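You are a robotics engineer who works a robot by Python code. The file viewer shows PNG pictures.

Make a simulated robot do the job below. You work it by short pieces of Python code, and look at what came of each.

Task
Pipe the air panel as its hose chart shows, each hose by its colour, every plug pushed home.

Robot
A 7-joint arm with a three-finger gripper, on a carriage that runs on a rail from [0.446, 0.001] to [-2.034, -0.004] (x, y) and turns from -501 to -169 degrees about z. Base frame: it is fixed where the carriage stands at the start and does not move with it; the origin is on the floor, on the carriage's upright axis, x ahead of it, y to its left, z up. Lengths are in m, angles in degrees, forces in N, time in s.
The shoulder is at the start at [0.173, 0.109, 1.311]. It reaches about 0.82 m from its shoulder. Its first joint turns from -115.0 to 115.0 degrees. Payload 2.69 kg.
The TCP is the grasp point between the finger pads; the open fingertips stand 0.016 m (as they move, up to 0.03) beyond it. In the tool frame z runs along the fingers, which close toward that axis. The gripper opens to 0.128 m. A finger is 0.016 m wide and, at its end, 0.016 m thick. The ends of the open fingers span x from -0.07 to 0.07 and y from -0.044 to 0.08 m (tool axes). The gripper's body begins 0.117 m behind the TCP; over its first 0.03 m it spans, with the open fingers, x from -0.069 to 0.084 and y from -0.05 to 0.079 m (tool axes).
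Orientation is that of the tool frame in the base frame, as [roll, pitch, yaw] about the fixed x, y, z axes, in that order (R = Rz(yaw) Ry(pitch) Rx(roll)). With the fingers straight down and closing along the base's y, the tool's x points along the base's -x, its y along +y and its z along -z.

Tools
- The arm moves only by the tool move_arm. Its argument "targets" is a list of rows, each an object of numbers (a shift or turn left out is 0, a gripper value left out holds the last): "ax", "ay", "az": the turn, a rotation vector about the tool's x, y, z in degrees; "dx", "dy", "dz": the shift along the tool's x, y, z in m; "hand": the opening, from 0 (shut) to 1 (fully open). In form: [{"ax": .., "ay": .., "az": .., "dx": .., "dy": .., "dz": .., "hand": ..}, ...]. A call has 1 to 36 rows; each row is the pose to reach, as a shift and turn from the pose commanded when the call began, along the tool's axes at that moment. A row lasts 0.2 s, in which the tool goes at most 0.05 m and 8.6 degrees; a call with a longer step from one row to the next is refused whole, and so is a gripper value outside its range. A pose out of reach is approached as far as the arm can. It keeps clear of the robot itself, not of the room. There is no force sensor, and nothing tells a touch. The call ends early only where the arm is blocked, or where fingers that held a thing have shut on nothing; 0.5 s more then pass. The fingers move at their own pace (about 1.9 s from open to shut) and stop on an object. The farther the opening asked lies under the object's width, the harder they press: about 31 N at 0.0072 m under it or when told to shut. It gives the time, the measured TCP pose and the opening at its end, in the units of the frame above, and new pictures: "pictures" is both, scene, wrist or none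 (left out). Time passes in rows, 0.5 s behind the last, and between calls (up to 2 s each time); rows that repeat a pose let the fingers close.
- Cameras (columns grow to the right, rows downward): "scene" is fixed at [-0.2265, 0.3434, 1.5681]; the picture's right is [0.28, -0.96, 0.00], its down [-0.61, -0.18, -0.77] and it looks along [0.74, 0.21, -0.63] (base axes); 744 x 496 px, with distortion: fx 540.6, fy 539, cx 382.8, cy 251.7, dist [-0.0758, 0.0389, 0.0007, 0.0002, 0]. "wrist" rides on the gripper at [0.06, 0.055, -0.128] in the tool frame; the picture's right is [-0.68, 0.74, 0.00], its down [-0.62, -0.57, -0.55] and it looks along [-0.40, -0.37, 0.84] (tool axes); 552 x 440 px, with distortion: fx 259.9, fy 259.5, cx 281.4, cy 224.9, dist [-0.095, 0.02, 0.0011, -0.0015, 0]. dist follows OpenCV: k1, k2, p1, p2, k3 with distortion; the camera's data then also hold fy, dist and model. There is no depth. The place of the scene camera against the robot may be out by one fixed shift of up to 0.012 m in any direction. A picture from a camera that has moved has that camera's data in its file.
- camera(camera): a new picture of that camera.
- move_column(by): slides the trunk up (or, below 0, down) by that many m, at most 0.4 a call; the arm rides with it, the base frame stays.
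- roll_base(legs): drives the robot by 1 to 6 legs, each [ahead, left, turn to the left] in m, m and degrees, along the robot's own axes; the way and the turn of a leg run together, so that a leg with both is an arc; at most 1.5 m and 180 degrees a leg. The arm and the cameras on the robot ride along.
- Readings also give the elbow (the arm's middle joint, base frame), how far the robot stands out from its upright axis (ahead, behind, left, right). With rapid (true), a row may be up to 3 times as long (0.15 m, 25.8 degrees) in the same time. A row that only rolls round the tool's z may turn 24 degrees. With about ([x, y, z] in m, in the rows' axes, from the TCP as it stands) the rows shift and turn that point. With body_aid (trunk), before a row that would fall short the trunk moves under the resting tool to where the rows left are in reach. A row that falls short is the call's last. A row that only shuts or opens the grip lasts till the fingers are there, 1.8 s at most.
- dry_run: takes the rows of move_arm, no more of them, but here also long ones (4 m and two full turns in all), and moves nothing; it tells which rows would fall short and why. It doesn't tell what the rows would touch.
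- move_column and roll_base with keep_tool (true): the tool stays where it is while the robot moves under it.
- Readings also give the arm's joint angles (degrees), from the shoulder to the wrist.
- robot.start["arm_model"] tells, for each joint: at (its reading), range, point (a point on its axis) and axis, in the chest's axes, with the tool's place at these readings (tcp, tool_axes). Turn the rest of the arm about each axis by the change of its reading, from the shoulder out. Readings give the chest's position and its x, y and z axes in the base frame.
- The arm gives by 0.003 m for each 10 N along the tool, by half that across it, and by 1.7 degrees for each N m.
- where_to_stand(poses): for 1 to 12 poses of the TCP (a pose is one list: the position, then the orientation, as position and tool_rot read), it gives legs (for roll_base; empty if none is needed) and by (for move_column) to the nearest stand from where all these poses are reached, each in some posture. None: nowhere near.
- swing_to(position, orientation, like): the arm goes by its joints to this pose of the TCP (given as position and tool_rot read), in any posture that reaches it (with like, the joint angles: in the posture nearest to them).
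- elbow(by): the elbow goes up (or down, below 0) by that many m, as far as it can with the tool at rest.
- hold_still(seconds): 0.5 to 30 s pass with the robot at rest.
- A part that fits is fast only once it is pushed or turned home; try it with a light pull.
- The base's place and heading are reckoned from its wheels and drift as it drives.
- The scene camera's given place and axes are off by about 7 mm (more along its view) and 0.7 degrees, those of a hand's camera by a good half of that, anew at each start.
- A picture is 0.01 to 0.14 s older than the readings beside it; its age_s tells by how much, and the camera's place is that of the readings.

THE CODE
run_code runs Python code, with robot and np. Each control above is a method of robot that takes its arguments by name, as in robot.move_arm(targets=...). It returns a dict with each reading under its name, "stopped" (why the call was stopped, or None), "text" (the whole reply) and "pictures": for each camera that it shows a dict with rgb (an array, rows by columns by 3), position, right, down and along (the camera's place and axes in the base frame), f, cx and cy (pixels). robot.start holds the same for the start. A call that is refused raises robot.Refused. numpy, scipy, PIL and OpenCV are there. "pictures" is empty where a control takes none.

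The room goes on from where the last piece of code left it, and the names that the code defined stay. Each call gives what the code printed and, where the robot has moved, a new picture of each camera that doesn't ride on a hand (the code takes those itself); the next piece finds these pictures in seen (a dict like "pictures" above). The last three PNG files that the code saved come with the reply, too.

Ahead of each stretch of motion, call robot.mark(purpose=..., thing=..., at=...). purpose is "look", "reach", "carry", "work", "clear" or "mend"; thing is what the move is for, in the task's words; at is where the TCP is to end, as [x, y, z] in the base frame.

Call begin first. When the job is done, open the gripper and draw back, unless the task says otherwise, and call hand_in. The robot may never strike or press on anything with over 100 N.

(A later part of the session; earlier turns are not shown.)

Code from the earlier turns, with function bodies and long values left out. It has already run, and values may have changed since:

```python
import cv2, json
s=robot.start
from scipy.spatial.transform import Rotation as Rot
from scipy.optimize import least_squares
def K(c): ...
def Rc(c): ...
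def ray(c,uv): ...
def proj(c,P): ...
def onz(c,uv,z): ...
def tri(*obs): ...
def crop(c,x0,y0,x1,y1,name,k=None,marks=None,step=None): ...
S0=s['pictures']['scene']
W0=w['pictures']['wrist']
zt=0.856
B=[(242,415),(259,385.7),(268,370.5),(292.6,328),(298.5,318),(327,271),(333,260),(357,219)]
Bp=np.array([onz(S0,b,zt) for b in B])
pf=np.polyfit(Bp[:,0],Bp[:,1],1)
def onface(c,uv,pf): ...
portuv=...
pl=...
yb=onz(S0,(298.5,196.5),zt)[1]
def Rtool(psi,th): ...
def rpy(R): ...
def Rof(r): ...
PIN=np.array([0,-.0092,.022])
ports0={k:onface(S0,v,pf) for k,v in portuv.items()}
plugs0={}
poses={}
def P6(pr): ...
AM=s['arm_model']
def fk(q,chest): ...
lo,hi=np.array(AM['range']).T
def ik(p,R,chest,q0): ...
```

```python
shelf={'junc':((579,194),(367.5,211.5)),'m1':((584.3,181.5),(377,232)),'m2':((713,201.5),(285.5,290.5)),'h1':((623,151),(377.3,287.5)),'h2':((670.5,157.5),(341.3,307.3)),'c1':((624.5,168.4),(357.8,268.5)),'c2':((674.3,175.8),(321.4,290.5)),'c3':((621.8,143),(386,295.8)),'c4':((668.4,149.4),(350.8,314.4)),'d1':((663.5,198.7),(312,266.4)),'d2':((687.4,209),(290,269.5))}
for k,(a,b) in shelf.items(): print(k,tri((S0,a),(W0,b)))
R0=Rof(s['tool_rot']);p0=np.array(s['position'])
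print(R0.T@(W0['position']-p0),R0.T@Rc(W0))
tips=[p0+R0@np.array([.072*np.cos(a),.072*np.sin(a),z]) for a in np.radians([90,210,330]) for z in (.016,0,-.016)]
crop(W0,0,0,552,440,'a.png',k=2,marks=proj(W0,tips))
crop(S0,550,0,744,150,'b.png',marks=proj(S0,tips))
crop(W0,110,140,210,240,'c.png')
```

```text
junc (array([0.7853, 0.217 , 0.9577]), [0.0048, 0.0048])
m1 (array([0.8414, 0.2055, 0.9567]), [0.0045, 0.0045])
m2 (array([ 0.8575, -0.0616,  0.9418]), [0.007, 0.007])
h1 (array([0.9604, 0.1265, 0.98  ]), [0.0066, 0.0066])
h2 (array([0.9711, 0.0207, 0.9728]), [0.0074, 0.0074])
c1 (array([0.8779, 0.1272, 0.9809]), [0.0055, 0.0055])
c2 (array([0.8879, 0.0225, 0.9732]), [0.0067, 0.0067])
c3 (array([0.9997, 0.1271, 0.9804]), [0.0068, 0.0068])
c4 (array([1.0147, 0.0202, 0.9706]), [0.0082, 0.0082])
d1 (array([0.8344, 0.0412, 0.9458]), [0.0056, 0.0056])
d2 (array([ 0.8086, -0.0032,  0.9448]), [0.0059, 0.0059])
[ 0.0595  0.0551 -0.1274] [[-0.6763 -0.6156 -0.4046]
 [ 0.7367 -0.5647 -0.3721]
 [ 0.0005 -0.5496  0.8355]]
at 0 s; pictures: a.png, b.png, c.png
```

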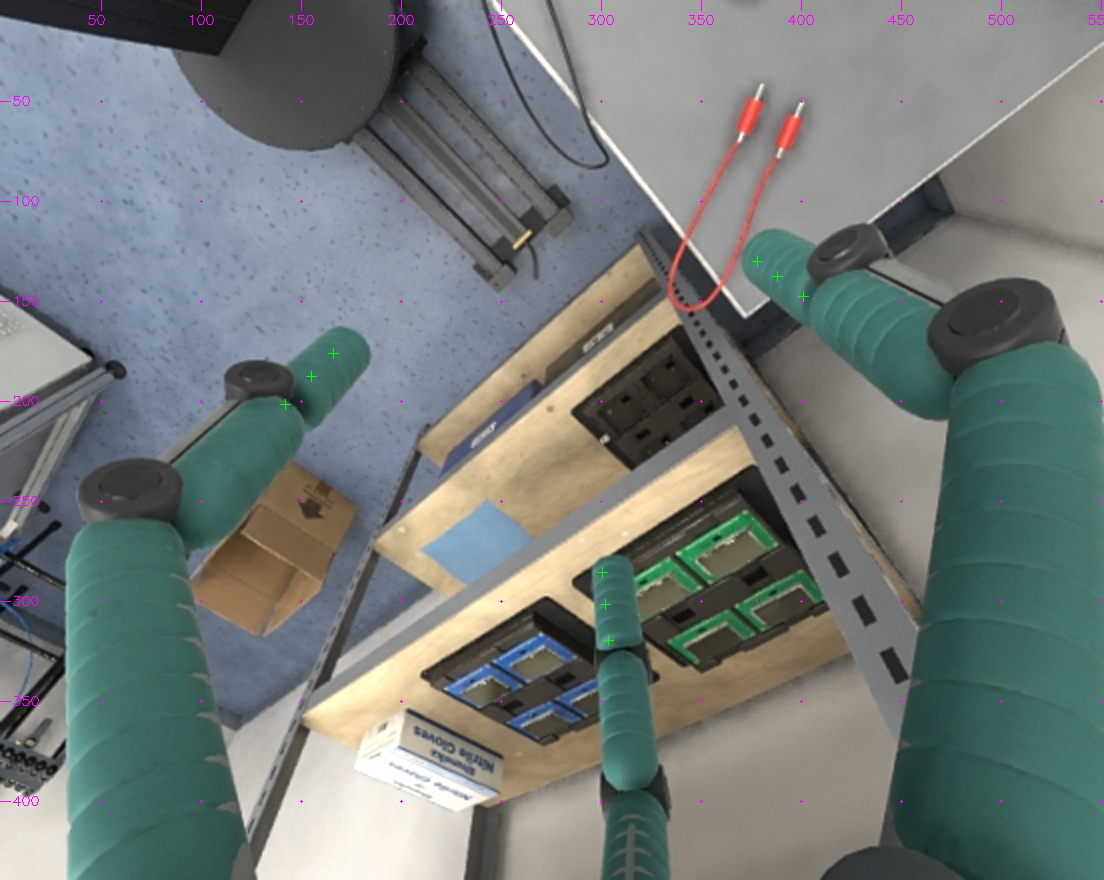

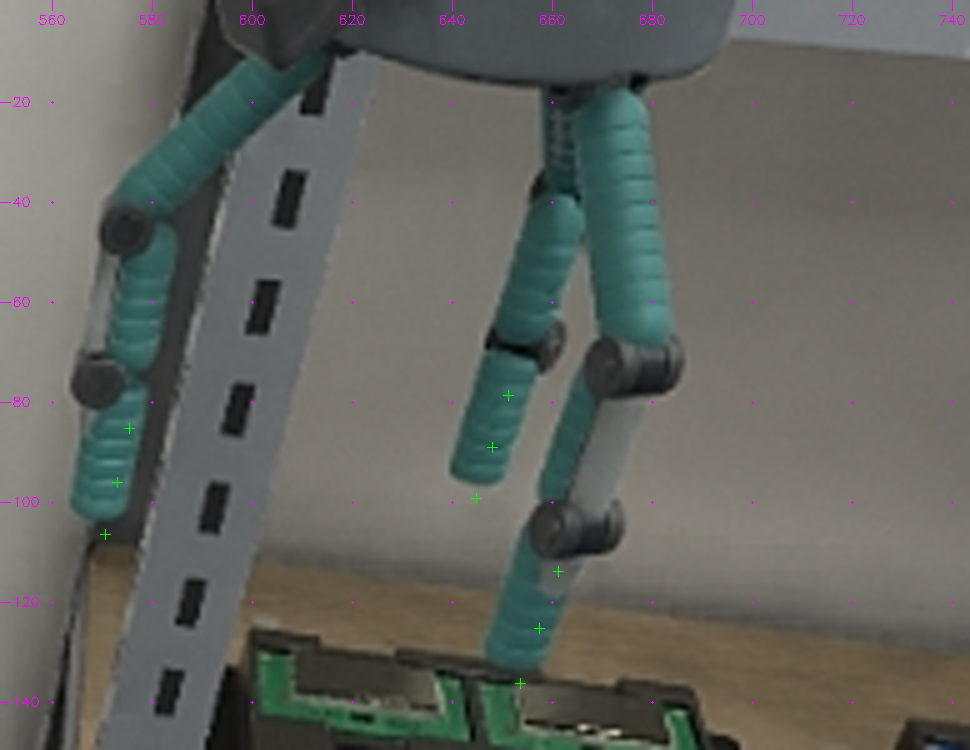

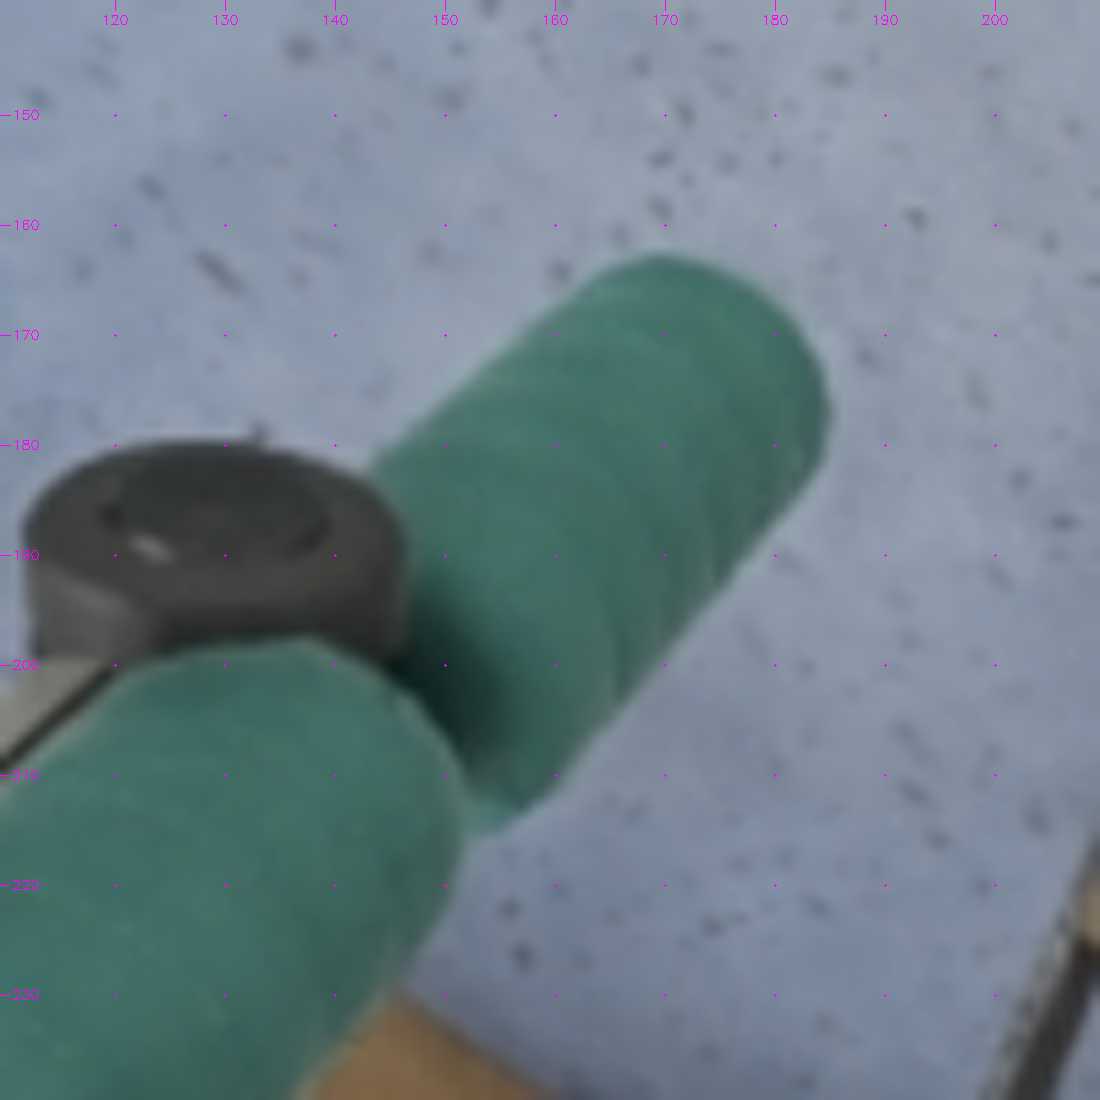

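```python
def ikm(p,R,chest,q0):
    mid=np.array([0,0,68,75,0,82,0.]);half=np.array([112,135,86,72,164,82,172.])
    def f(q):
        a,b,_=fk(q,chest)
        return np.r_[(a-p)*1000,Rot.from_matrix(b@R.T).as_rotvec()*300,((q-mid)/half)**3]
    r=least_squares(f,np.clip(q0,lo+.1,hi-.1),bounds=(lo,hi),max_nfev=150)
    return r.x,np.linalg.norm(r.fun[:6])
for ch in ([0.12,0,1.23],[0.18,0,1.23],[0.22,0,1.25]):
    print(ch)
    for k in ['b1','y2','k2','r2','IN','P','PULL']:
        q,e=ikm(*poses[k],np.array(ch),np.array([-60,10,90,80,80,80,-80.]))
        pts=fk(q,np.array(ch))[2]
        print(k,q.round(0),round(e,1),'elbow',pts[3].round(2),'wrist',pts[5].round(2))
```

```text
[0.12, 0, 1.23]
b1 [-37. -14.  94.  46.  25.  96. -81.] 0.0 elbow [0.48 0.32 1.18] wrist [0.6  0.45 1.02]
y2 [ -9. -57.  83.  77.  36.  82. -94.] 0.0 elbow [0.45 0.29 1.23] wrist [0.5  0.39 1.02]
k2 [ -62.   45.   77.  112.   29.   62. -115.] 0.0 elbow [0.53 0.23 1.26] wrist [0.52 0.22 1.02]
r2 [-37.  28.  84.  74.  39.  81. -91.] 0.0 elbow [0.59 0.14 1.23] wrist [0.71 0.16 1.02]
IN [ -85.   -5.   71.  127.  153.   92. -117.] 0.0 elbow [0.19 0.44 1.29] wrist [0.19 0.4  1.06]
P [ -72.   17.   70.  113.  126.   73. -112.] 0.0 elbow [0.39 0.38 1.29] wrist [0.4  0.4  1.06]
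PULL [-46.   9.  87.  50.  81.  51. -52.] 0.0 elbow [0.52 0.28 1.21] wrist [0.67 0.39 1.06]
[0.18, 0, 1.23]
b1 [-20. -42.  91.  53.  39.  85. -77.] 0.0 elbow [0.52 0.31 1.19] wrist [0.6  0.45 1.02]
y2 [-11. -63.  81.  86.  48.  75. -97.] 0.0 elbow [0.47 0.31 1.24] wrist [0.5  0.39 1.02]
k2 [ -74.   57.   78.  120.   36.   56. -120.] 0.0 elbow [0.56 0.24 1.26] wrist [0.52 0.22 1.02]
r2 [ -46.   39.   80.   90.   44.   75. -100.] 0.0 elbow [0.64 0.15 1.25] wrist [0.71 0.16 1.02]
IN [ -91.   -8.   71.  126.  162.   91. -114.] 0.0 elbow [0.19 0.44 1.29] wrist [0.19 0.4  1.06]
P [ -75.   11.   70.  120.  133.   82. -118.] 0.0 elbow [0.41 0.4  1.29] wrist [0.4  0.4  1.06]
PULL [-56.  18.  79.  72.  95.  53. -73.] 0.0 elbow [0.56 0.31 1.25] wrist [0.67 0.39 1.06]
[0.22, 0, 1.25]
b1 [-19. -49.  92.  56.  46.  80. -78.] 0.0 elbow [0.54 0.31 1.2 ] wrist [0.6  0.45 1.02]
y2 [-13. -67.  84.  87.  56.  73. -99.] 0.0 elbow [0.48 0.32 1.25] wrist [0.5  0.39 1.02]
k2 [ -79.   61.   83.  121.   43.   51. -127.] 0.0 elbow [0.59 0.24 1.25] wrist [0.52 0.22 1.02]
r2 [ -52.   47.   82.   95.   47.   72. -107.] 0.0 elbow [0.66 0.15 1.25] wrist [0.71 0.16 1.02]
IN [-104.    3.   75.  121.  164.   90. -113.] 0.0 elbow [0.19 0.43 1.29] wrist [0.19 0.4  1.06]
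P [ -76.    5.   74.  120.  138.   88. -120.] 0.0 elbow [0.41 0.42 1.29] wrist [0.4  0.4  1.06]
PULL [-61.  21.  80.  79. 103.  56. -84.] 0.0 elbow [0.58 0.32 1.27] wrist [0.67 0.39 1.06]
at 0 s; pictures: none, as the robot has not moved
```

```python
LOG=[]
cur=s
def rec(r,name=None):
    global cur
    cur=r
    pics=dict(r['pictures'])
    if 'wrist' not in pics: pics['wrist']=robot.camera(camera='wrist')['pictures']['wrist']
    if 'scene' not in pics: pics['scene']=robot.camera(camera='scene')['pictures']['scene']
    e=dict(name=name,p=np.array(r['position']),R=Rof(r['tool_rot']),gap=r['finger_gap'],q=np.array(r['joint angles']),W=pics['wrist'],S=pics['scene'],chest=np.array(r['chest position']))
    LOG.append(e)
    print('#',len(LOG)-1,name,'t',r['time_s'],'stopped',r['stopped'],r['position'],r['tool_rot'],'gap',r['finger_gap'],'q',r['joint angles'],'chest',r['chest position'])
    return e
rec(s,'start')
robot.mark(purpose='reach',thing='blue hose plug',at=[0.548,0.214,1.16])
r=robot.roll_base(legs=[[0.11,0,0]],keep_tool=True);rec(r,'base');print(r['text'])
r=robot.move_column(by=-0.10);e=rec(r,'col');print(r['text'])
for e in LOG: print(e['R'].T@(e['W']['position']-e['p']),(e['R'].T@Rc(e['W'])).ravel())
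crop(e['W'],0,0,552,440,'a.png',k=2)
```

```text
# 0 start t 0.0 stopped None [0.5475, 0.2135, 1.2598] [179.9, 0.0, -180.0] gap 0.1279 q [-44.2, 28.6, 25.8, 81.3, -25.3, 86.7, -9.7] chest [0.0006, 0.0001, 1.3312]
# 1 base t 2.7 stopped None [0.549, 0.2145, 1.2599] [179.9, 0.0, -179.9] gap 0.1279 q [-53.4, 36.3, 7.6, 108.7, -21.0, 75.1, -3.9] chest [0.11, 0.0002, 1.3303]
time_s: 2.7
position: [0.549, 0.2145, 1.2599]
tool_rot: [179.9, 0.0, -179.9]
finger_gap: 0.1279
joint angles: [-53.4, 36.3, 7.6, 108.7, -21.0, 75.1, -3.9]
elbow: [0.3313, 0.1487, 1.6095]
trunk travel left (down, up): [-0.948, 0.042]
robot x, y, heading: [0.1076, -0.0012, 0.0]
stands out: [0.546, 2.354, 0.302, 0.218]
chest position: [0.11, 0.0002, 1.3303]
chest axes: [[1.0, 0.0016, -0.0004], [-0.0016, 1.0, 0.0], [0.0004, 0.0, 1.0]]
# 2 col t 4.5 stopped None [0.5469, 0.2133, 1.1602] [179.9, 0.0, -179.9] gap 0.1279 q [-53.6, 36.5, 7.6, 108.6, -21.1, 75.2, -4.0] chest [0.1085, 0.0002, 1.2312]
time_s: 4.5
position: [0.5469, 0.2133, 1.1602]
tool_rot: [179.9, 0.0, -179.9]
finger_gap: 0.1279
joint angles: [-53.6, 36.5, 7.6, 108.6, -21.1, 75.2, -4.0]
elbow: [0.3315, 0.1472, 1.5115]
trunk travel left (down, up): [-0.848, 0.142]
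robot x, y, heading: [0.1074, -0.0012, 0.0]
stands out: [0.546, 2.354, 0.302, 0.219]
chest position: [0.1085, 0.0002, 1.2312]
chest axes: [[1.0, 0.0016, 0.0001], [-0.0016, 1.0, 0.0002], [-0.0001, -0.0002, 1.0]]
[ 0.0595  0.0551 -0.1274] [-0.6763 -0.6156 -0.4046  0.7367 -0.5647 -0.3721  0.0005 -0.5496  0.8355]
[ 0.0614  0.0547 -0.1271] [-0.6766 -0.615  -0.405   0.7363 -0.5652 -0.3719 -0.0002 -0.5498  0.8354]
[ 0.0589  0.0555 -0.1269] [-0.6777 -0.6142 -0.4043  0.7353 -0.5659 -0.3729  0.0003 -0.5499  0.8353]
at 4 s; pictures: scene, a.png
```

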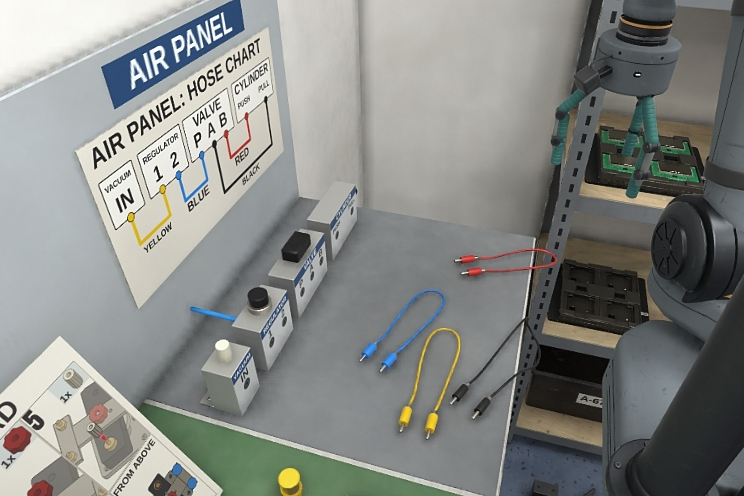

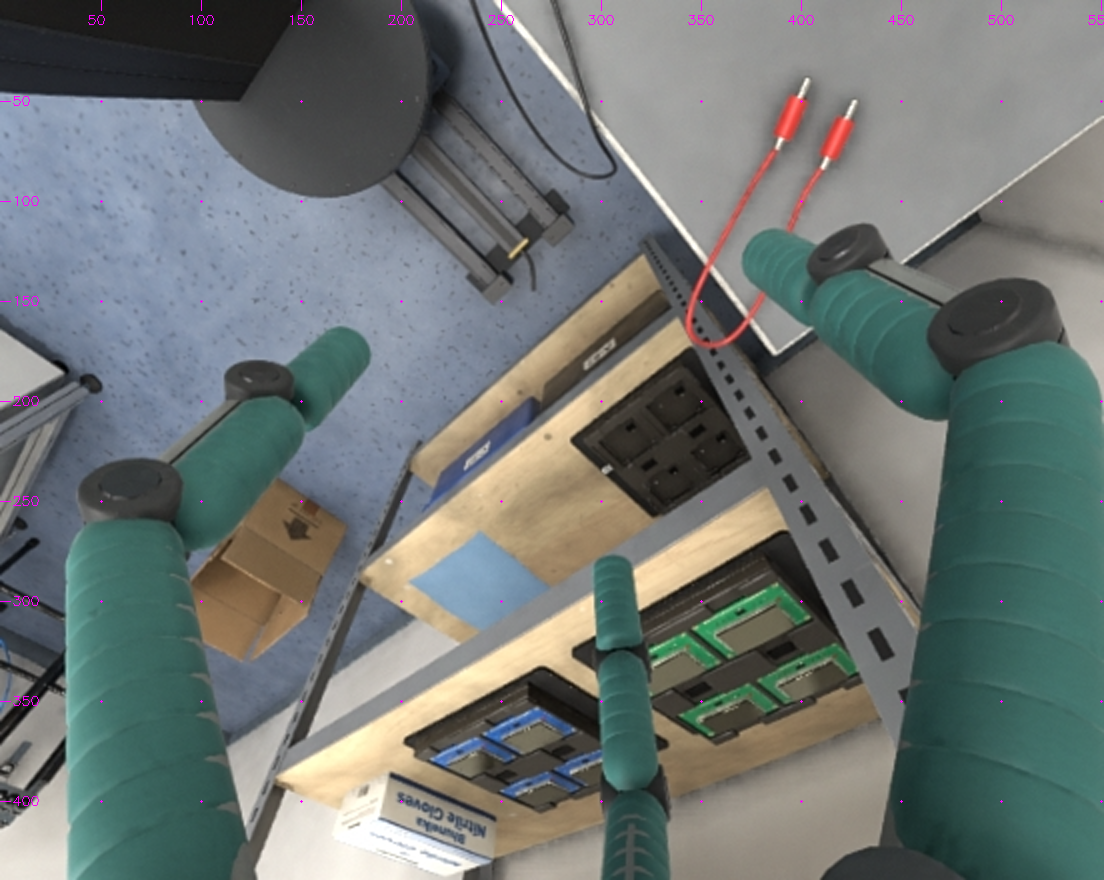

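```python
from scipy.spatial.transform import Slerp, RotationSpline
from scipy.interpolate import PchipInterpolator
CMD=dict(p=np.array([0.548,0.2139,1.160]),R=Rtool(90.05,0),h=1.0)
def plan(wps,v=0.04,wv=7.5,nmin=1,ease=True):
    ps=[CMD['p']]+[np.array(x[0],float) for x in wps];Rs=[CMD['R']]+[x[1] for x in wps]
    hs=[CMD['h']]
    for x in wps: hs.append(x[2] if len(x)>2 and x[2] is not None else hs[-1])
    L=[0]
    for i in range(len(wps)):
        L.append(L[-1]+max(np.linalg.norm(ps[i+1]-ps[i])/v,np.degrees(Rot.from_matrix(Rs[i].T@Rs[i+1]).magnitude())/wv,1e-3))
    L=np.array(L);fp=PchipInterpolator(L,np.array(ps))
    fr=PchipInterpolator(L,np.array([Rot.from_matrix(Rs[0].T@R).as_rotvec(degrees=True) for R in Rs]))
    n=max(nmin,int(np.ceil(L[-1])))
    while True:
        u=np.arange(0,n+1)/n
        if ease: u=0.5*u+0.5*(3*u**2-2*u**3)
        t=u*L[-1];P=(fp(t)-ps[0])@Rs[0];A=fr(t);H=np.interp(t,L,hs)
        RR=Rot.from_rotvec(A,degrees=True)
        if np.linalg.norm(np.diff(P,axis=0),axis=1).max()<=min(.049,v*1.2) and np.degrees((RR[:-1].inv()*RR[1:]).magnitude()).max()<=min(8.5,wv*1.2): break
        n+=1
    rows=[dict(dx=float(P[i,0]),dy=float(P[i,1]),dz=float(P[i,2]),ax=float(A[i,0]),ay=float(A[i,1]),az=float(A[i,2]),hand=float(H[i])) for i in range(1,n+1)]
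    return rows,ps[-1],Rs[-1],hs[-1]
def go(wps,name=None,check=True,**kw):
    rows,p,R,h=plan(wps,**kw)
    if check:
        d=robot.dry_run(targets=rows);print('dry:',d['text'][:400])
        if check=='only': return
    r=robot.move_arm(targets=rows,pictures='both')
    CMD.update(p=p,R=R,h=h)
    e=rec(r,name);e['cp']=p.copy();e['cR']=R.copy()
    print('  rows',len(rows),'err mm',((e['p']-p)*1000).round(1),'deg',Rot.from_matrix(e['R']@R.T).as_rotvec(degrees=True).round(2))
    return e
go([([0.47,0.42,1.05],Rtool(122,38),0.5),([0.425,0.49,0.98],Rtool(150,53),0.27),([0.39,0.518,0.925],Rtool(163,60),0.27)],check='only')
```

```text
dry: every row is in reach
at 4 s; pictures: scene
```

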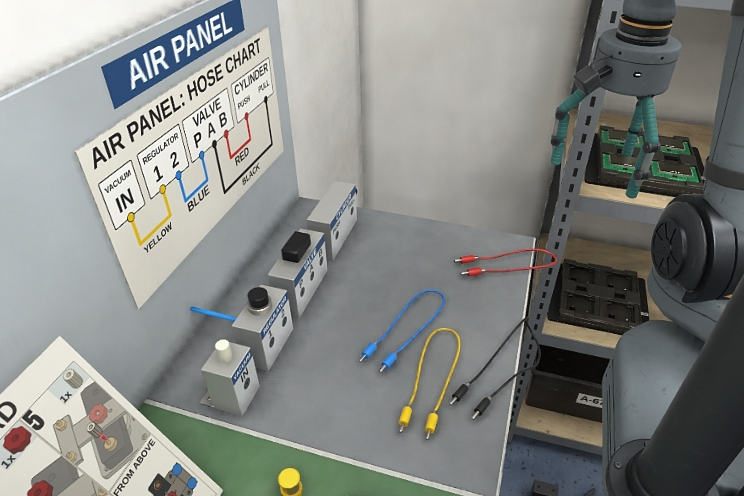

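```python
robot.mark(purpose='reach',thing='blue hose plug',at=[float(x) for x in poses['b1'][0]])
e=go([([0.46,0.43,1.04],Rtool(124,40),0.27)],'toB1a',check=False)
crop(e['W'],0,0,552,440,'a.png',k=2)
u,v=proj(e['S'],e['p'])[0]
crop(e['S'],u-50,v-110,u+150,v+50,'b.png')
```

```text
# 3 toB1a t 6.5 stopped None [0.4583, 0.4288, 1.0376] [140.2, 0.0, -146.1] gap 0.0344 q [-54.8, 28.0, 35.8, 116.6, 40.6, 58.3, -68.6] chest [0.1085, 0.0005, 1.2311]
  rows 8 err mm [-1.7 -1.2 -2.4] deg [-0.17 -0.11 -0.1 ]
at 6 s; pictures: scene, a.png, b.png
```

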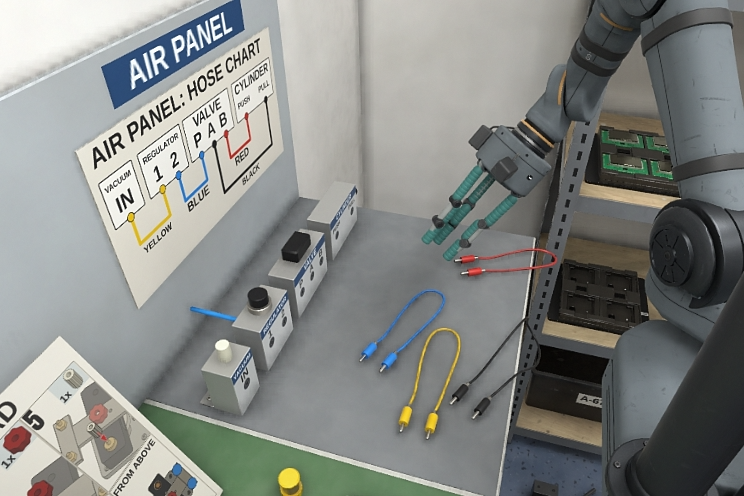

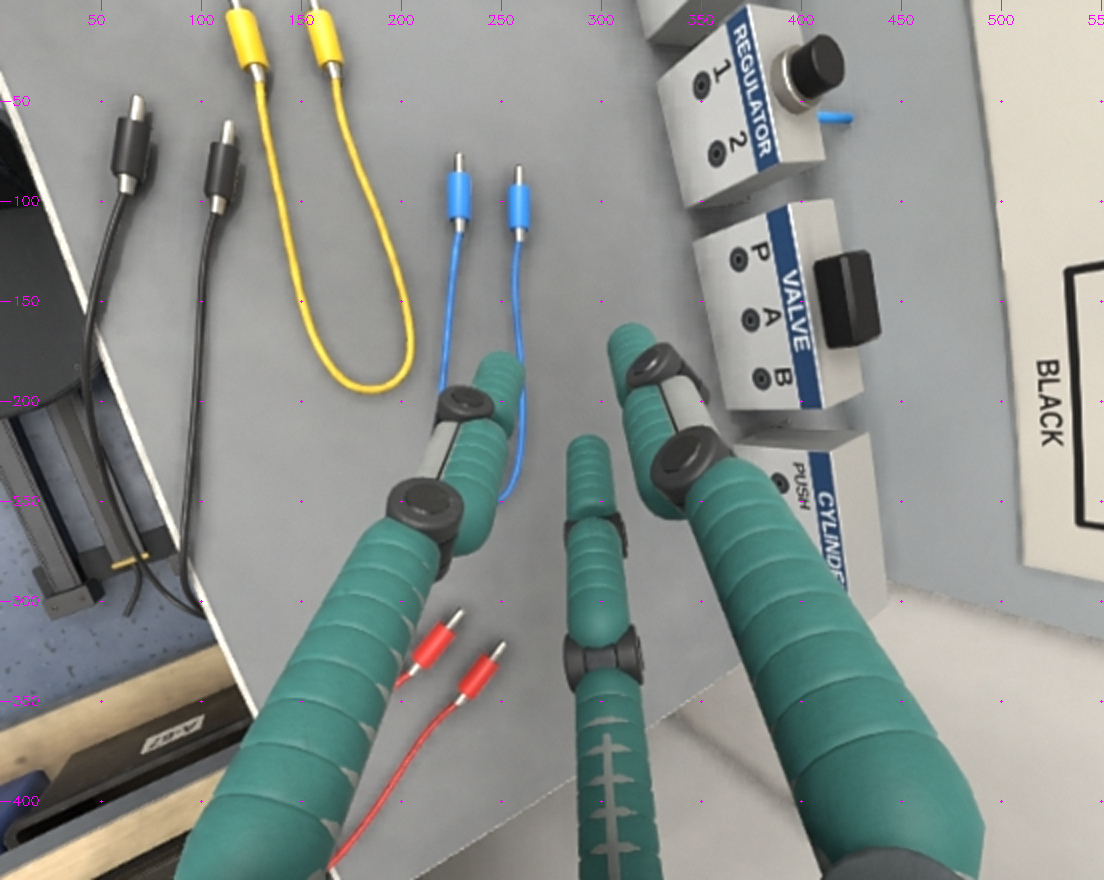

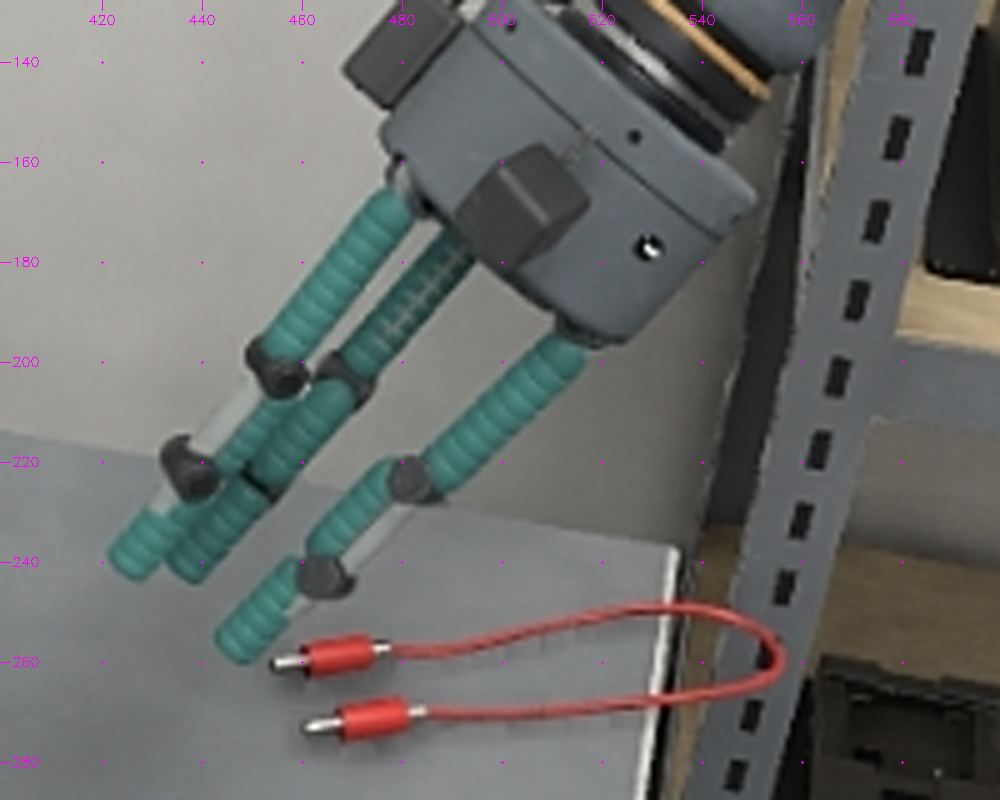

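```python
e=go([([0.41,0.50,0.965],Rtool(152,54),0.27)],'toB1b',check=False)
crop(e['W'],0,0,552,440,'a.png',k=2)
W=LOG[3]['W']
crop(W,330,20,410,210,'b.png')
u,v=proj(e['W'],plugs0['b1'][0])[0]
crop(e['W'],u-60,v-50,u+50,v+40,'c.png')
```

```text
# 4 toB1b t 7.9 stopped None [0.408, 0.5019, 0.9636] [126.0, -0.3, -117.8] gap 0.0339 q [-49.2, 9.8, 68.4, 78.6, 27.4, 84.6, -82.0] chest [0.1086, 0.0004, 1.2311]
  rows 5 err mm [-2.   1.9 -1.4] deg [-0.27  0.14  0.2 ]
at 8 s; pictures: scene, a.png, b.png, c.png
```

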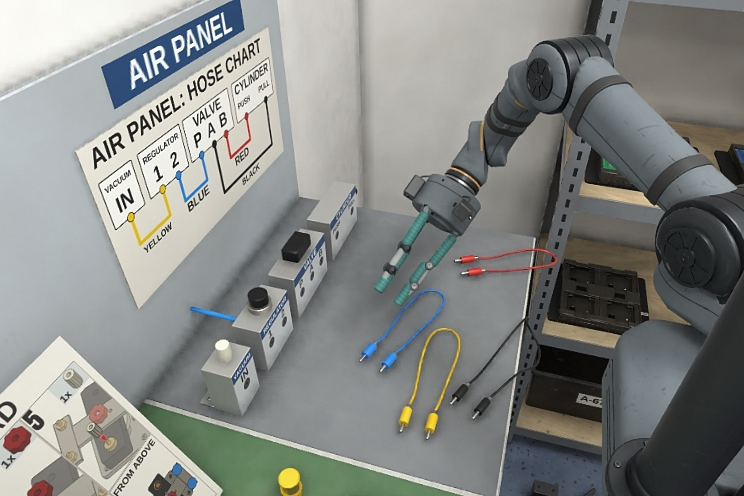

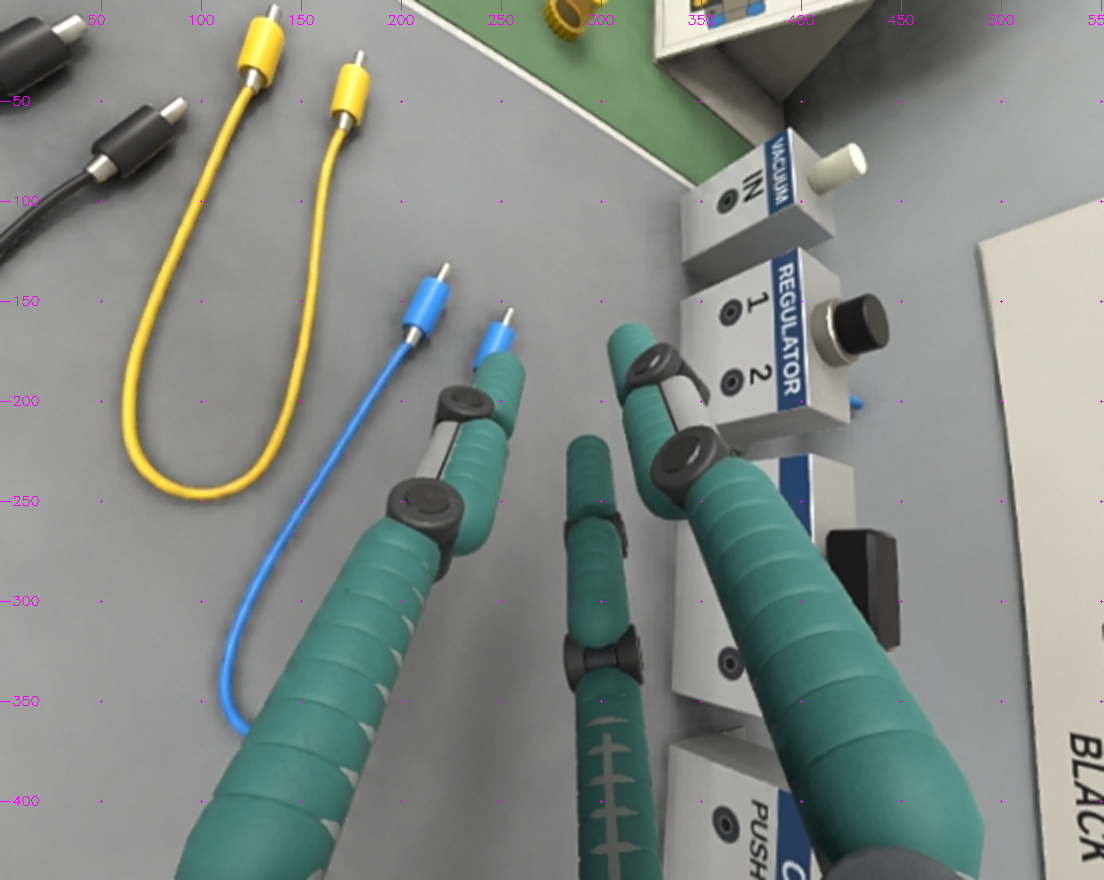

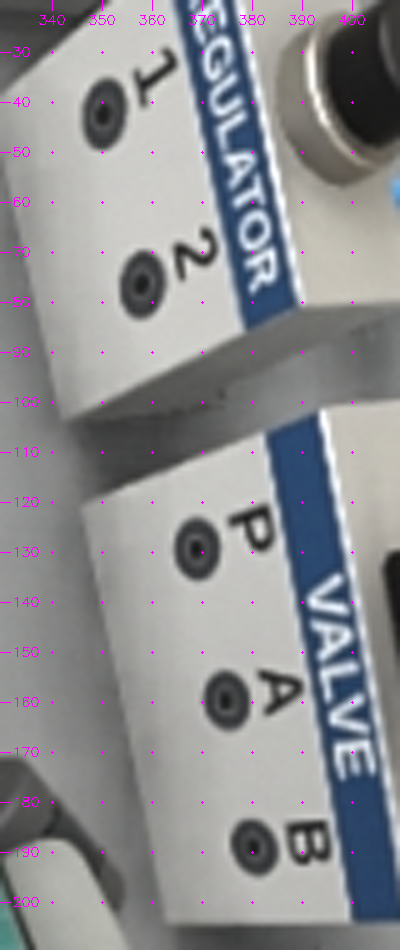

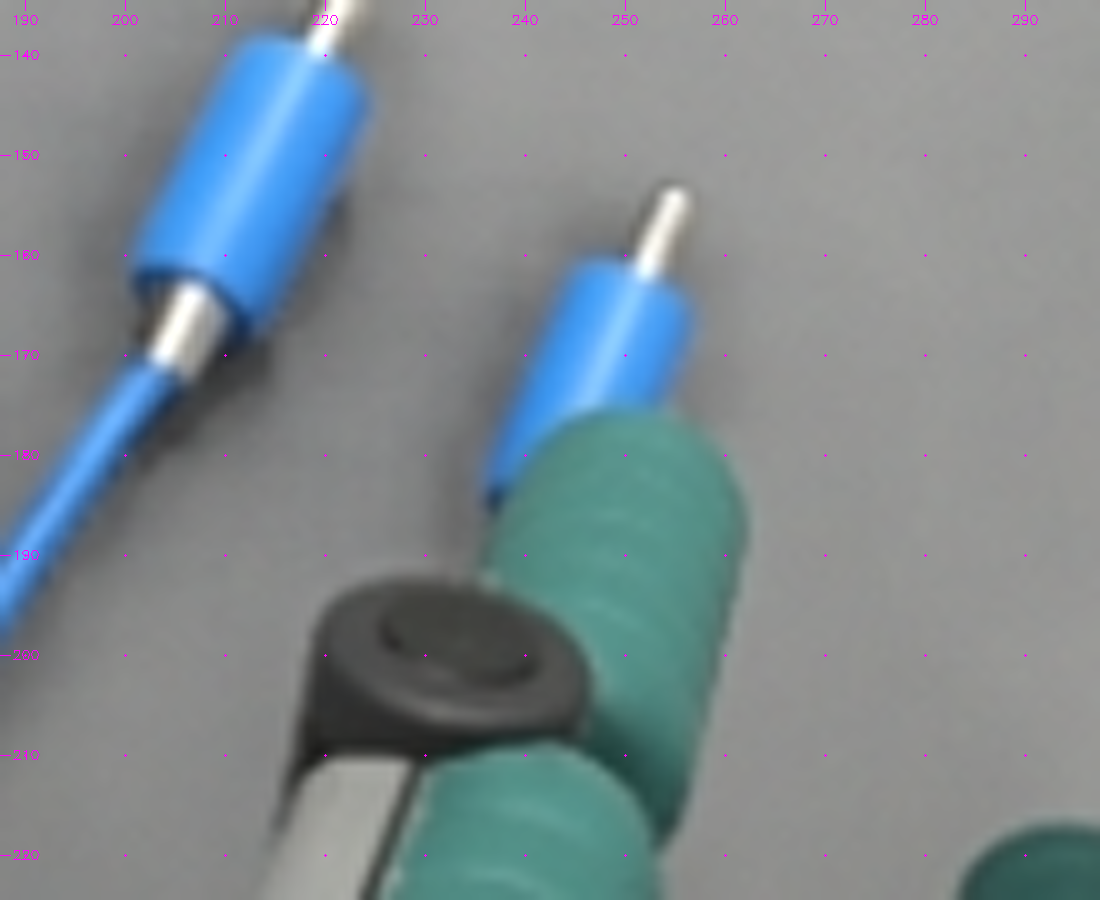

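```python
from scipy.spatial import ConvexHull
from scipy import ndimage as ndi
def score(im,kind):
    f=im.astype(np.float32);R_,G_,B_=f[...,0],f[...,1],f[...,2]
    if kind=='b': return B_-(R_+G_)/2
    if kind=='y': return (R_+G_)/2-B_
    if kind=='r': return R_-(G_+B_)/2
    if kind=='f': return G_-R_-np.maximum(0,B_-G_-10)*2
    return -(R_+G_+B_)/3
def blob(c,uv,kind,rad=25,thr=None,k=6,fill=True,opn=0):
    im=c['rgb'];u,v=int(round(uv[0])),int(round(uv[1]))
    x0,y0=max(0,u-rad),max(0,v-rad);sc=score(im[y0:v+rad+1,x0:u+rad+1],kind)
    up=cv2.resize(sc,None,fx=k,fy=k,interpolation=cv2.INTER_CUBIC)
    if thr is None:
        if kind in 'byr': thr=(np.median(up[up>up.max()*.7])+np.median(up))/2
    m=up>thr
    if fill: m=ndi.binary_fill_holes(m)
    if opn: m=cv2.morphologyEx(m.astype(np.uint8),cv2.MORPH_OPEN,cv2.getStructuringElement(cv2.MORPH_ELLIPSE,(int(opn*k)|1,int(opn*k)|1)))>0
    lab,n=ndi.label(m);ys,xs=np.nonzero(m)
    i=np.argmin((xs-(uv[0]-x0+.5)*k)**2+(ys-(uv[1]-y0+.5)*k)**2);m=lab==lab[ys[i],xs[i]]
    cs=max(cv2.findContours(m.astype(np.uint8),cv2.RETR_EXTERNAL,cv2.CHAIN_APPROX_NONE)[0],key=len)[:,0].astype(float)
    cs=(cs+.5)/k-.5+[x0,y0];cy_,cx_=ndi.center_of_mass(m)
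    return np.array([(cx_+.5)/k-.5+x0,(cy_+.5)/k-.5+y0]),cs,m.sum()/k/k
def portblob(c,uv,rad=12,opn=3):
    u,v=int(round(uv[0])),int(round(uv[1]));g=c['rgb'][max(0,v-rad):v+rad+1,max(0,u-rad):u+rad+1].mean(2)
    thr=-(np.percentile(g,70)+55)/2
    return blob(c,uv,'k',rad=rad+4,thr=thr,opn=opn)
Savg=dict(S0);Savg['rgb']=np.mean([LOG[i]['S']['rgb'] for i in range(3)],0).round().astype(np.uint8)
OBS=[]  # (view,name,uv,sigma); view 'S' or log index
for k,uv in portuv.items():
    c,cs,a=portblob(Savg,uv,rad=6,opn=2);print(k,c,a);OBS.append(('S',k,c,.25))
for i,d in {3:dict(R1=(350,42),R2=(358,76),P=(369,129),A=(375,160),B=(380,189)),4:dict(IN=(363,100),R1=(365,156),R2=(366,191),B=(365,332),PUSH=(363,412))}.items():
    for k,uv in d.items():
        c,cs,a=portblob(LOG[i]['W'],uv);print(i,k,c,a)
        if a<260: OBS.append((i,k,c,.2))
PB={}
for view,d in {'S':dict(b1=(369,350),b2=(389,360),y1=(405,415),y2=(431,422),r1=(467,259),r2=(474,271)),0:dict(r1=(394,66),r2=(374,58)),2:dict(r1=(418,69),r2=(395,59)),3:dict(b1=(259,103),b2=(229,97),y1=(162,18),y2=(122,19),r1=(240,338)),4:dict(b2=(213,152),y1=(175,45),y2=(130,25))}.items():
    for k,uv in d.items():
        c,cs,a=blob(Savg if view=='S' else LOG[view]['W'],uv,k[0],opn=4);print(view,k,c,a);PB[view,k]=cs
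crop(LOG[4]['W'],330,310,420,440,'a.png')
crop(LOG[3]['W'],360,190,450,260,'b.png')
crop(LOG[4]['W'],20,0,200,110,'c.png',marks=np.r_[PB[4,'y1'][::12],PB[4,'y2'][::12]])
```

```text
IN [246.4503 382.9243] 44.97222222222222
R1 [271.3805 341.8082] 33.63888888888889
R2 [284.0186 321.0297] 30.75
P [301.9841 291.4346] 25.805555555555557
A [311.7637 275.4862] 20.583333333333332
B [320.8374 260.7515] 18.27777777777778
PUSH [336.6734 234.5749] 13.777777777777779
PULL [351.6751 209.5866] 7.111111111111111
3 R1 [350.4244  42.3659] 98.16666666666667
3 R2 [358.0247  76.5052] 96.1111111111111
3 P [368.9721 129.3785] 89.52777777777777
3 A [374.8992 159.6885] 85.77777777777777
3 B [380.4136 189.0127] 81.11111111111111
4 IN [363.4154 100.1363] 88.19444444444444
4 R1 [364.9744 155.8525] 112.19444444444444
4 R2 [365.596  190.8307] 123.58333333333333
4 B [372.1754 329.5252] 500.1111111111111
4 PUSH [362.5488 411.8375] 188.30555555555554
S b1 [369.5833 349.2078] 109.3888888888889
S b2 [389.624  359.2485] 112.83333333333333
S y1 [405.4346 414.8822] 143.61111111111111
S y2 [431.5112 421.4586] 145.52777777777777
S r1 [467.5701 258.3769] 82.11111111111111
S r2 [474.6511 271.026 ] 85.69444444444444
0 r1 [393.8688  65.7525] 131.08333333333334
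0 r2 [374.3485  57.5567] 137.41666666666666
2 r1 [418.034   68.5327] 195.88888888888889
2 r2 [394.7678  58.4338] 204.05555555555554
3 b1 [258.9931 102.8761] 231.0
3 b2 [229.0367  97.3355] 259.86111111111114
3 y1 [161.2596  18.1233] 337.4166666666667
3 y2 [122.445   18.3639] 387.3055555555556
3 r1 [238.2817 338.1467] 218.94444444444446
4 b2 [213.0344 151.9313] 382.8333333333333
4 y1 [175.0341  44.964 ] 368.1111111111111
4 y2 [130.5397  22.9746] 466.1666666666667
at 8 s; pictures: a.png, b.png, c.png
```

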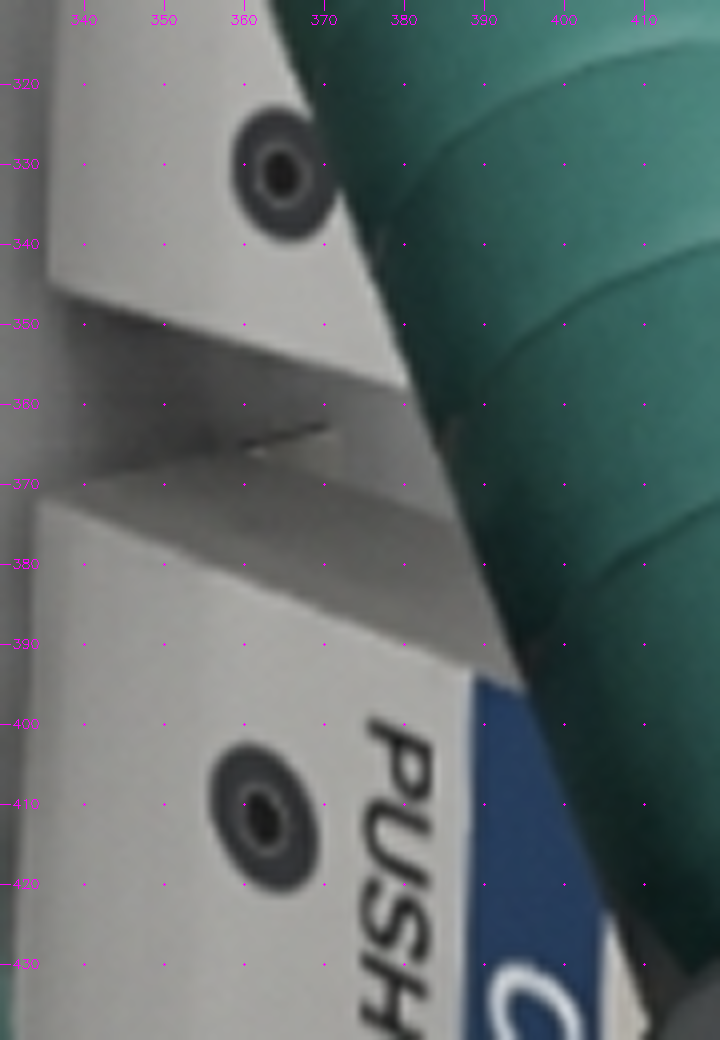

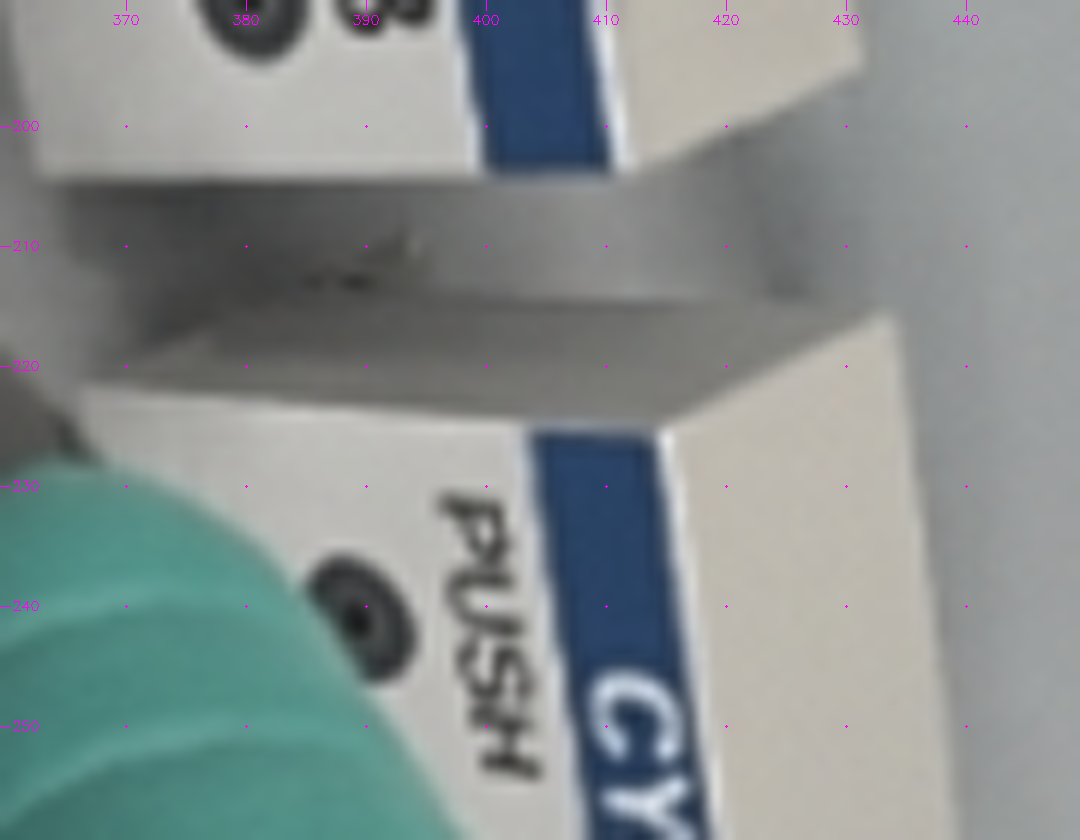

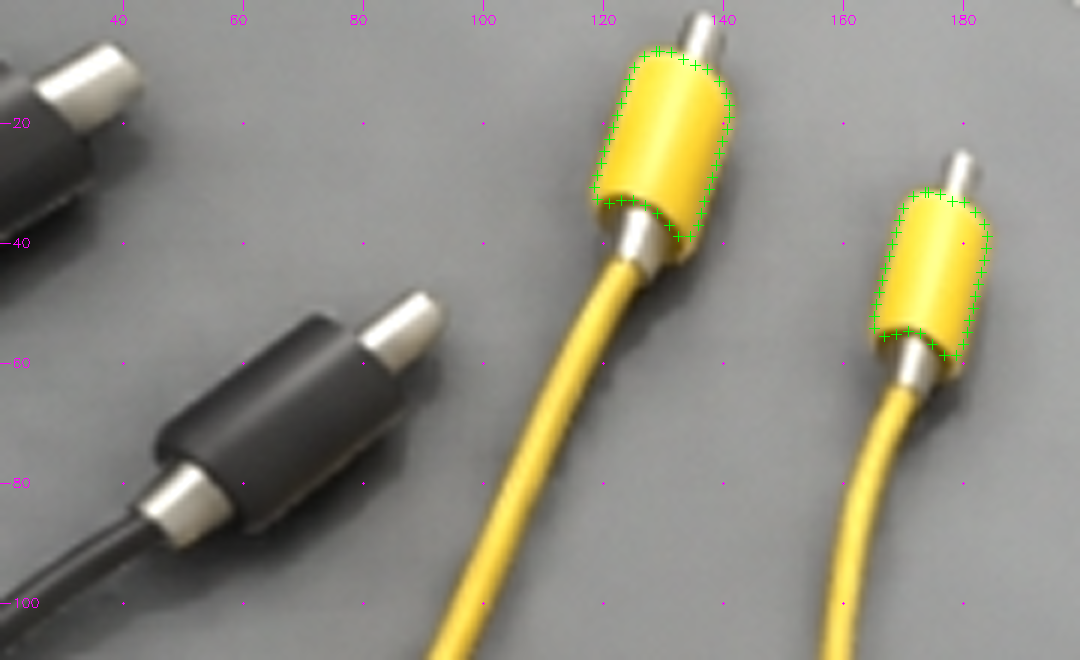

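```python
OBS=[o for o in OBS if not(o[0]=='S' and o[1]=='PULL')]
OBS+=[('S','PULL',np.array([351.6,210.4]),.4),(4,'B',np.array([364.8,331.2]),.3),(3,'PUSH',np.array([389.3,241.1]),.35)]
for k,(a,b) in shelf.items(): OBS+=[('S','sh'+k,np.array(a,float),.6),(0,'sh'+k,np.array(b,float),.6)]
OBS+=[('S','corner',np.array([535.3,237]),.7),(0,'corner',np.array([372,158.8]),.6)]
OBS+=[(3,'vb',np.array([362.6,204.3]),.5),(4,'vb',np.array([335.4,345]),.5),(3,'cb',np.array([365.6,221.5]),.6),(4,'cb',np.array([333.9,371.5]),.6)]
MT=np.mean([e['R'].T@(e['W']['position']-e['p']) for e in LOG],0);print(MT)
MT=np.array([.060,.055,-.1277])
MR=Rot.from_matrix([e['R'].T@Rc(e['W']) for e in LOG]).mean().as_matrix()
def est_pose(e):
    Rw=Rot.from_matrix(Rc(e['W'])).as_matrix()@MR.T
    R=Rot.from_matrix([Rw,e['R']]).mean().as_matrix()
    return (e['p']+e['W']['position']-R@MT)/2,R
def mkcam(base,p,R):
    c=dict(base);c.update(position=p,right=R[:,0],down=R[:,1],along=R[:,2]);return c
def proj(c,P):
    q=(np.atleast_2d(np.array(P,float))-c['position'])@Rc(c);x=q[:,0]/q[:,2];y=q[:,1]/q[:,2];k1,k2,p1,p2,k3=c['dist'];r2=x*x+y*y;d=1+k1*r2+k2*r2*r2
    return np.c_[c['f']*(x*d+2*p1*x*y+p2*(r2+2*x*x))+c['cx'],c['fy']*(y*d+p1*(r2+2*y*y)+2*p2*x*y)+c['cy']]
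def rv(x): return Rot.from_rotvec(x,degrees=True).as_matrix()
def segdist(pts,A,B):
    d=B-A;t=np.clip(((pts[:,None]-A)*d).sum(2)/((d*d).sum(1)+1e-12),0,1)
    return np.linalg.norm(pts[:,None]-(A+t[...,None]*d),axis=2).min(1)
ANG=np.linspace(0,2*np.pi,25)
def cylsegs(c,P0,P1,rad,full=False):
    a=(P1-P0)/np.linalg.norm(P1-P0);v=c['position']-P0;al=v@a;v=v-a*al;D=np.linalg.norm(v);v/=D;u=np.cross(a,v)
    m=np.arccos(rad/D);an=np.linspace(-m,m,11);ring=rad*(np.cos(an)[:,None]*v+np.sin(an)[:,None]*u)
    poly=proj(c,np.r_[P0+ring,P1+ring[::-1],P0+ring[:1]]);A,B=poly[:-1],poly[1:]
    if full:
        an=np.linspace(m,2*np.pi-m,11);ring=rad*(np.cos(an)[:,None]*v+np.sin(an)[:,None]*u)
        q=proj(c,(P0 if al<np.linalg.norm(P1-P0)/2 else P1)+ring);A=np.r_[A,q[:-1]];B=np.r_[B,q[1:]]
    return A,B
def dirv(psi,el=0):
    p,t=np.radians([psi,el]);return np.array([np.cos(p)*np.cos(t),np.sin(p)*np.cos(t),np.sin(t)])
def fingerpts(j,r,zt_,tilt,rf,fr=.008,L=.03):
    an=np.radians([90,210,330][j]);er=np.array([np.cos(an),np.sin(an),0]);et=np.array([-np.sin(an),np.cos(an),0])
    t=np.radians(tilt);ax=np.array([0,0,1.])*np.cos(t)+er*np.sin(t);e1=np.cross(et,ax);tip=er*r+[0,0,zt_]
    ring=np.cos(ANG[:-1])[:,None]*e1+np.sin(ANG[:-1])[:,None]*et
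    out=[tip-ax*L+fr*ring]
    for b in np.radians([0,22,45,68,90]): out.append(tip-ax*rf*(1-np.sin(b))+(fr-rf*(1-np.cos(b)))*ring)
    return np.concatenate(out)
def hulldist(pts,uv):
    eq=ConvexHull(uv).equations;return (pts@eq[:,:2].T+eq[:,2]).max(1)
# finger outlines
FO=[]
def fing_contour(c,tipuv,lim,thr):
    _,cs,_=blob(c,tipuv,'f',rad=int(lim+6),thr=thr)
    return cs[np.linalg.norm(cs-tipuv,axis=1)<lim][::8]
for view,j,uv,lim in [(0,0,(383,126),21),(0,1,(306,284),22),(0,2,(174,174),25),(4,0,(314,167),14),(4,1,(294,224),25),(3,2,(250,182),13)]:
    FO.append(('W',view,j,fing_contour(LOG[view]['W'],uv,lim,25)))
for view,j,uv,lim in [(0,0,(569,100),9),(0,1,(645,94),12),(3,0,(425,241),6),(3,2,(446,257),8),(4,0,(379,290),9),(4,2,(399,302),9)]:
    FO.append(('S',view,j,fing_contour(LOG[view]['S'],uv,lim,25)))
crop(LOG[4]['W'],220,140,350,270,'a.png',marks=np.concatenate([f[3] for f in FO[3:6]]))
crop(LOG[4]['S'],360,250,440,320,'b.png',marks=np.concatenate([f[3] for f in FO[10:]]))
crop(LOG[0]['W'],130,100,420,320,'c.png',marks=np.concatenate([f[3] for f in FO[:3]]))
```

```text
[ 0.0598  0.0552 -0.1275]
at 8 s; pictures: a.png, b.png, c.png
```

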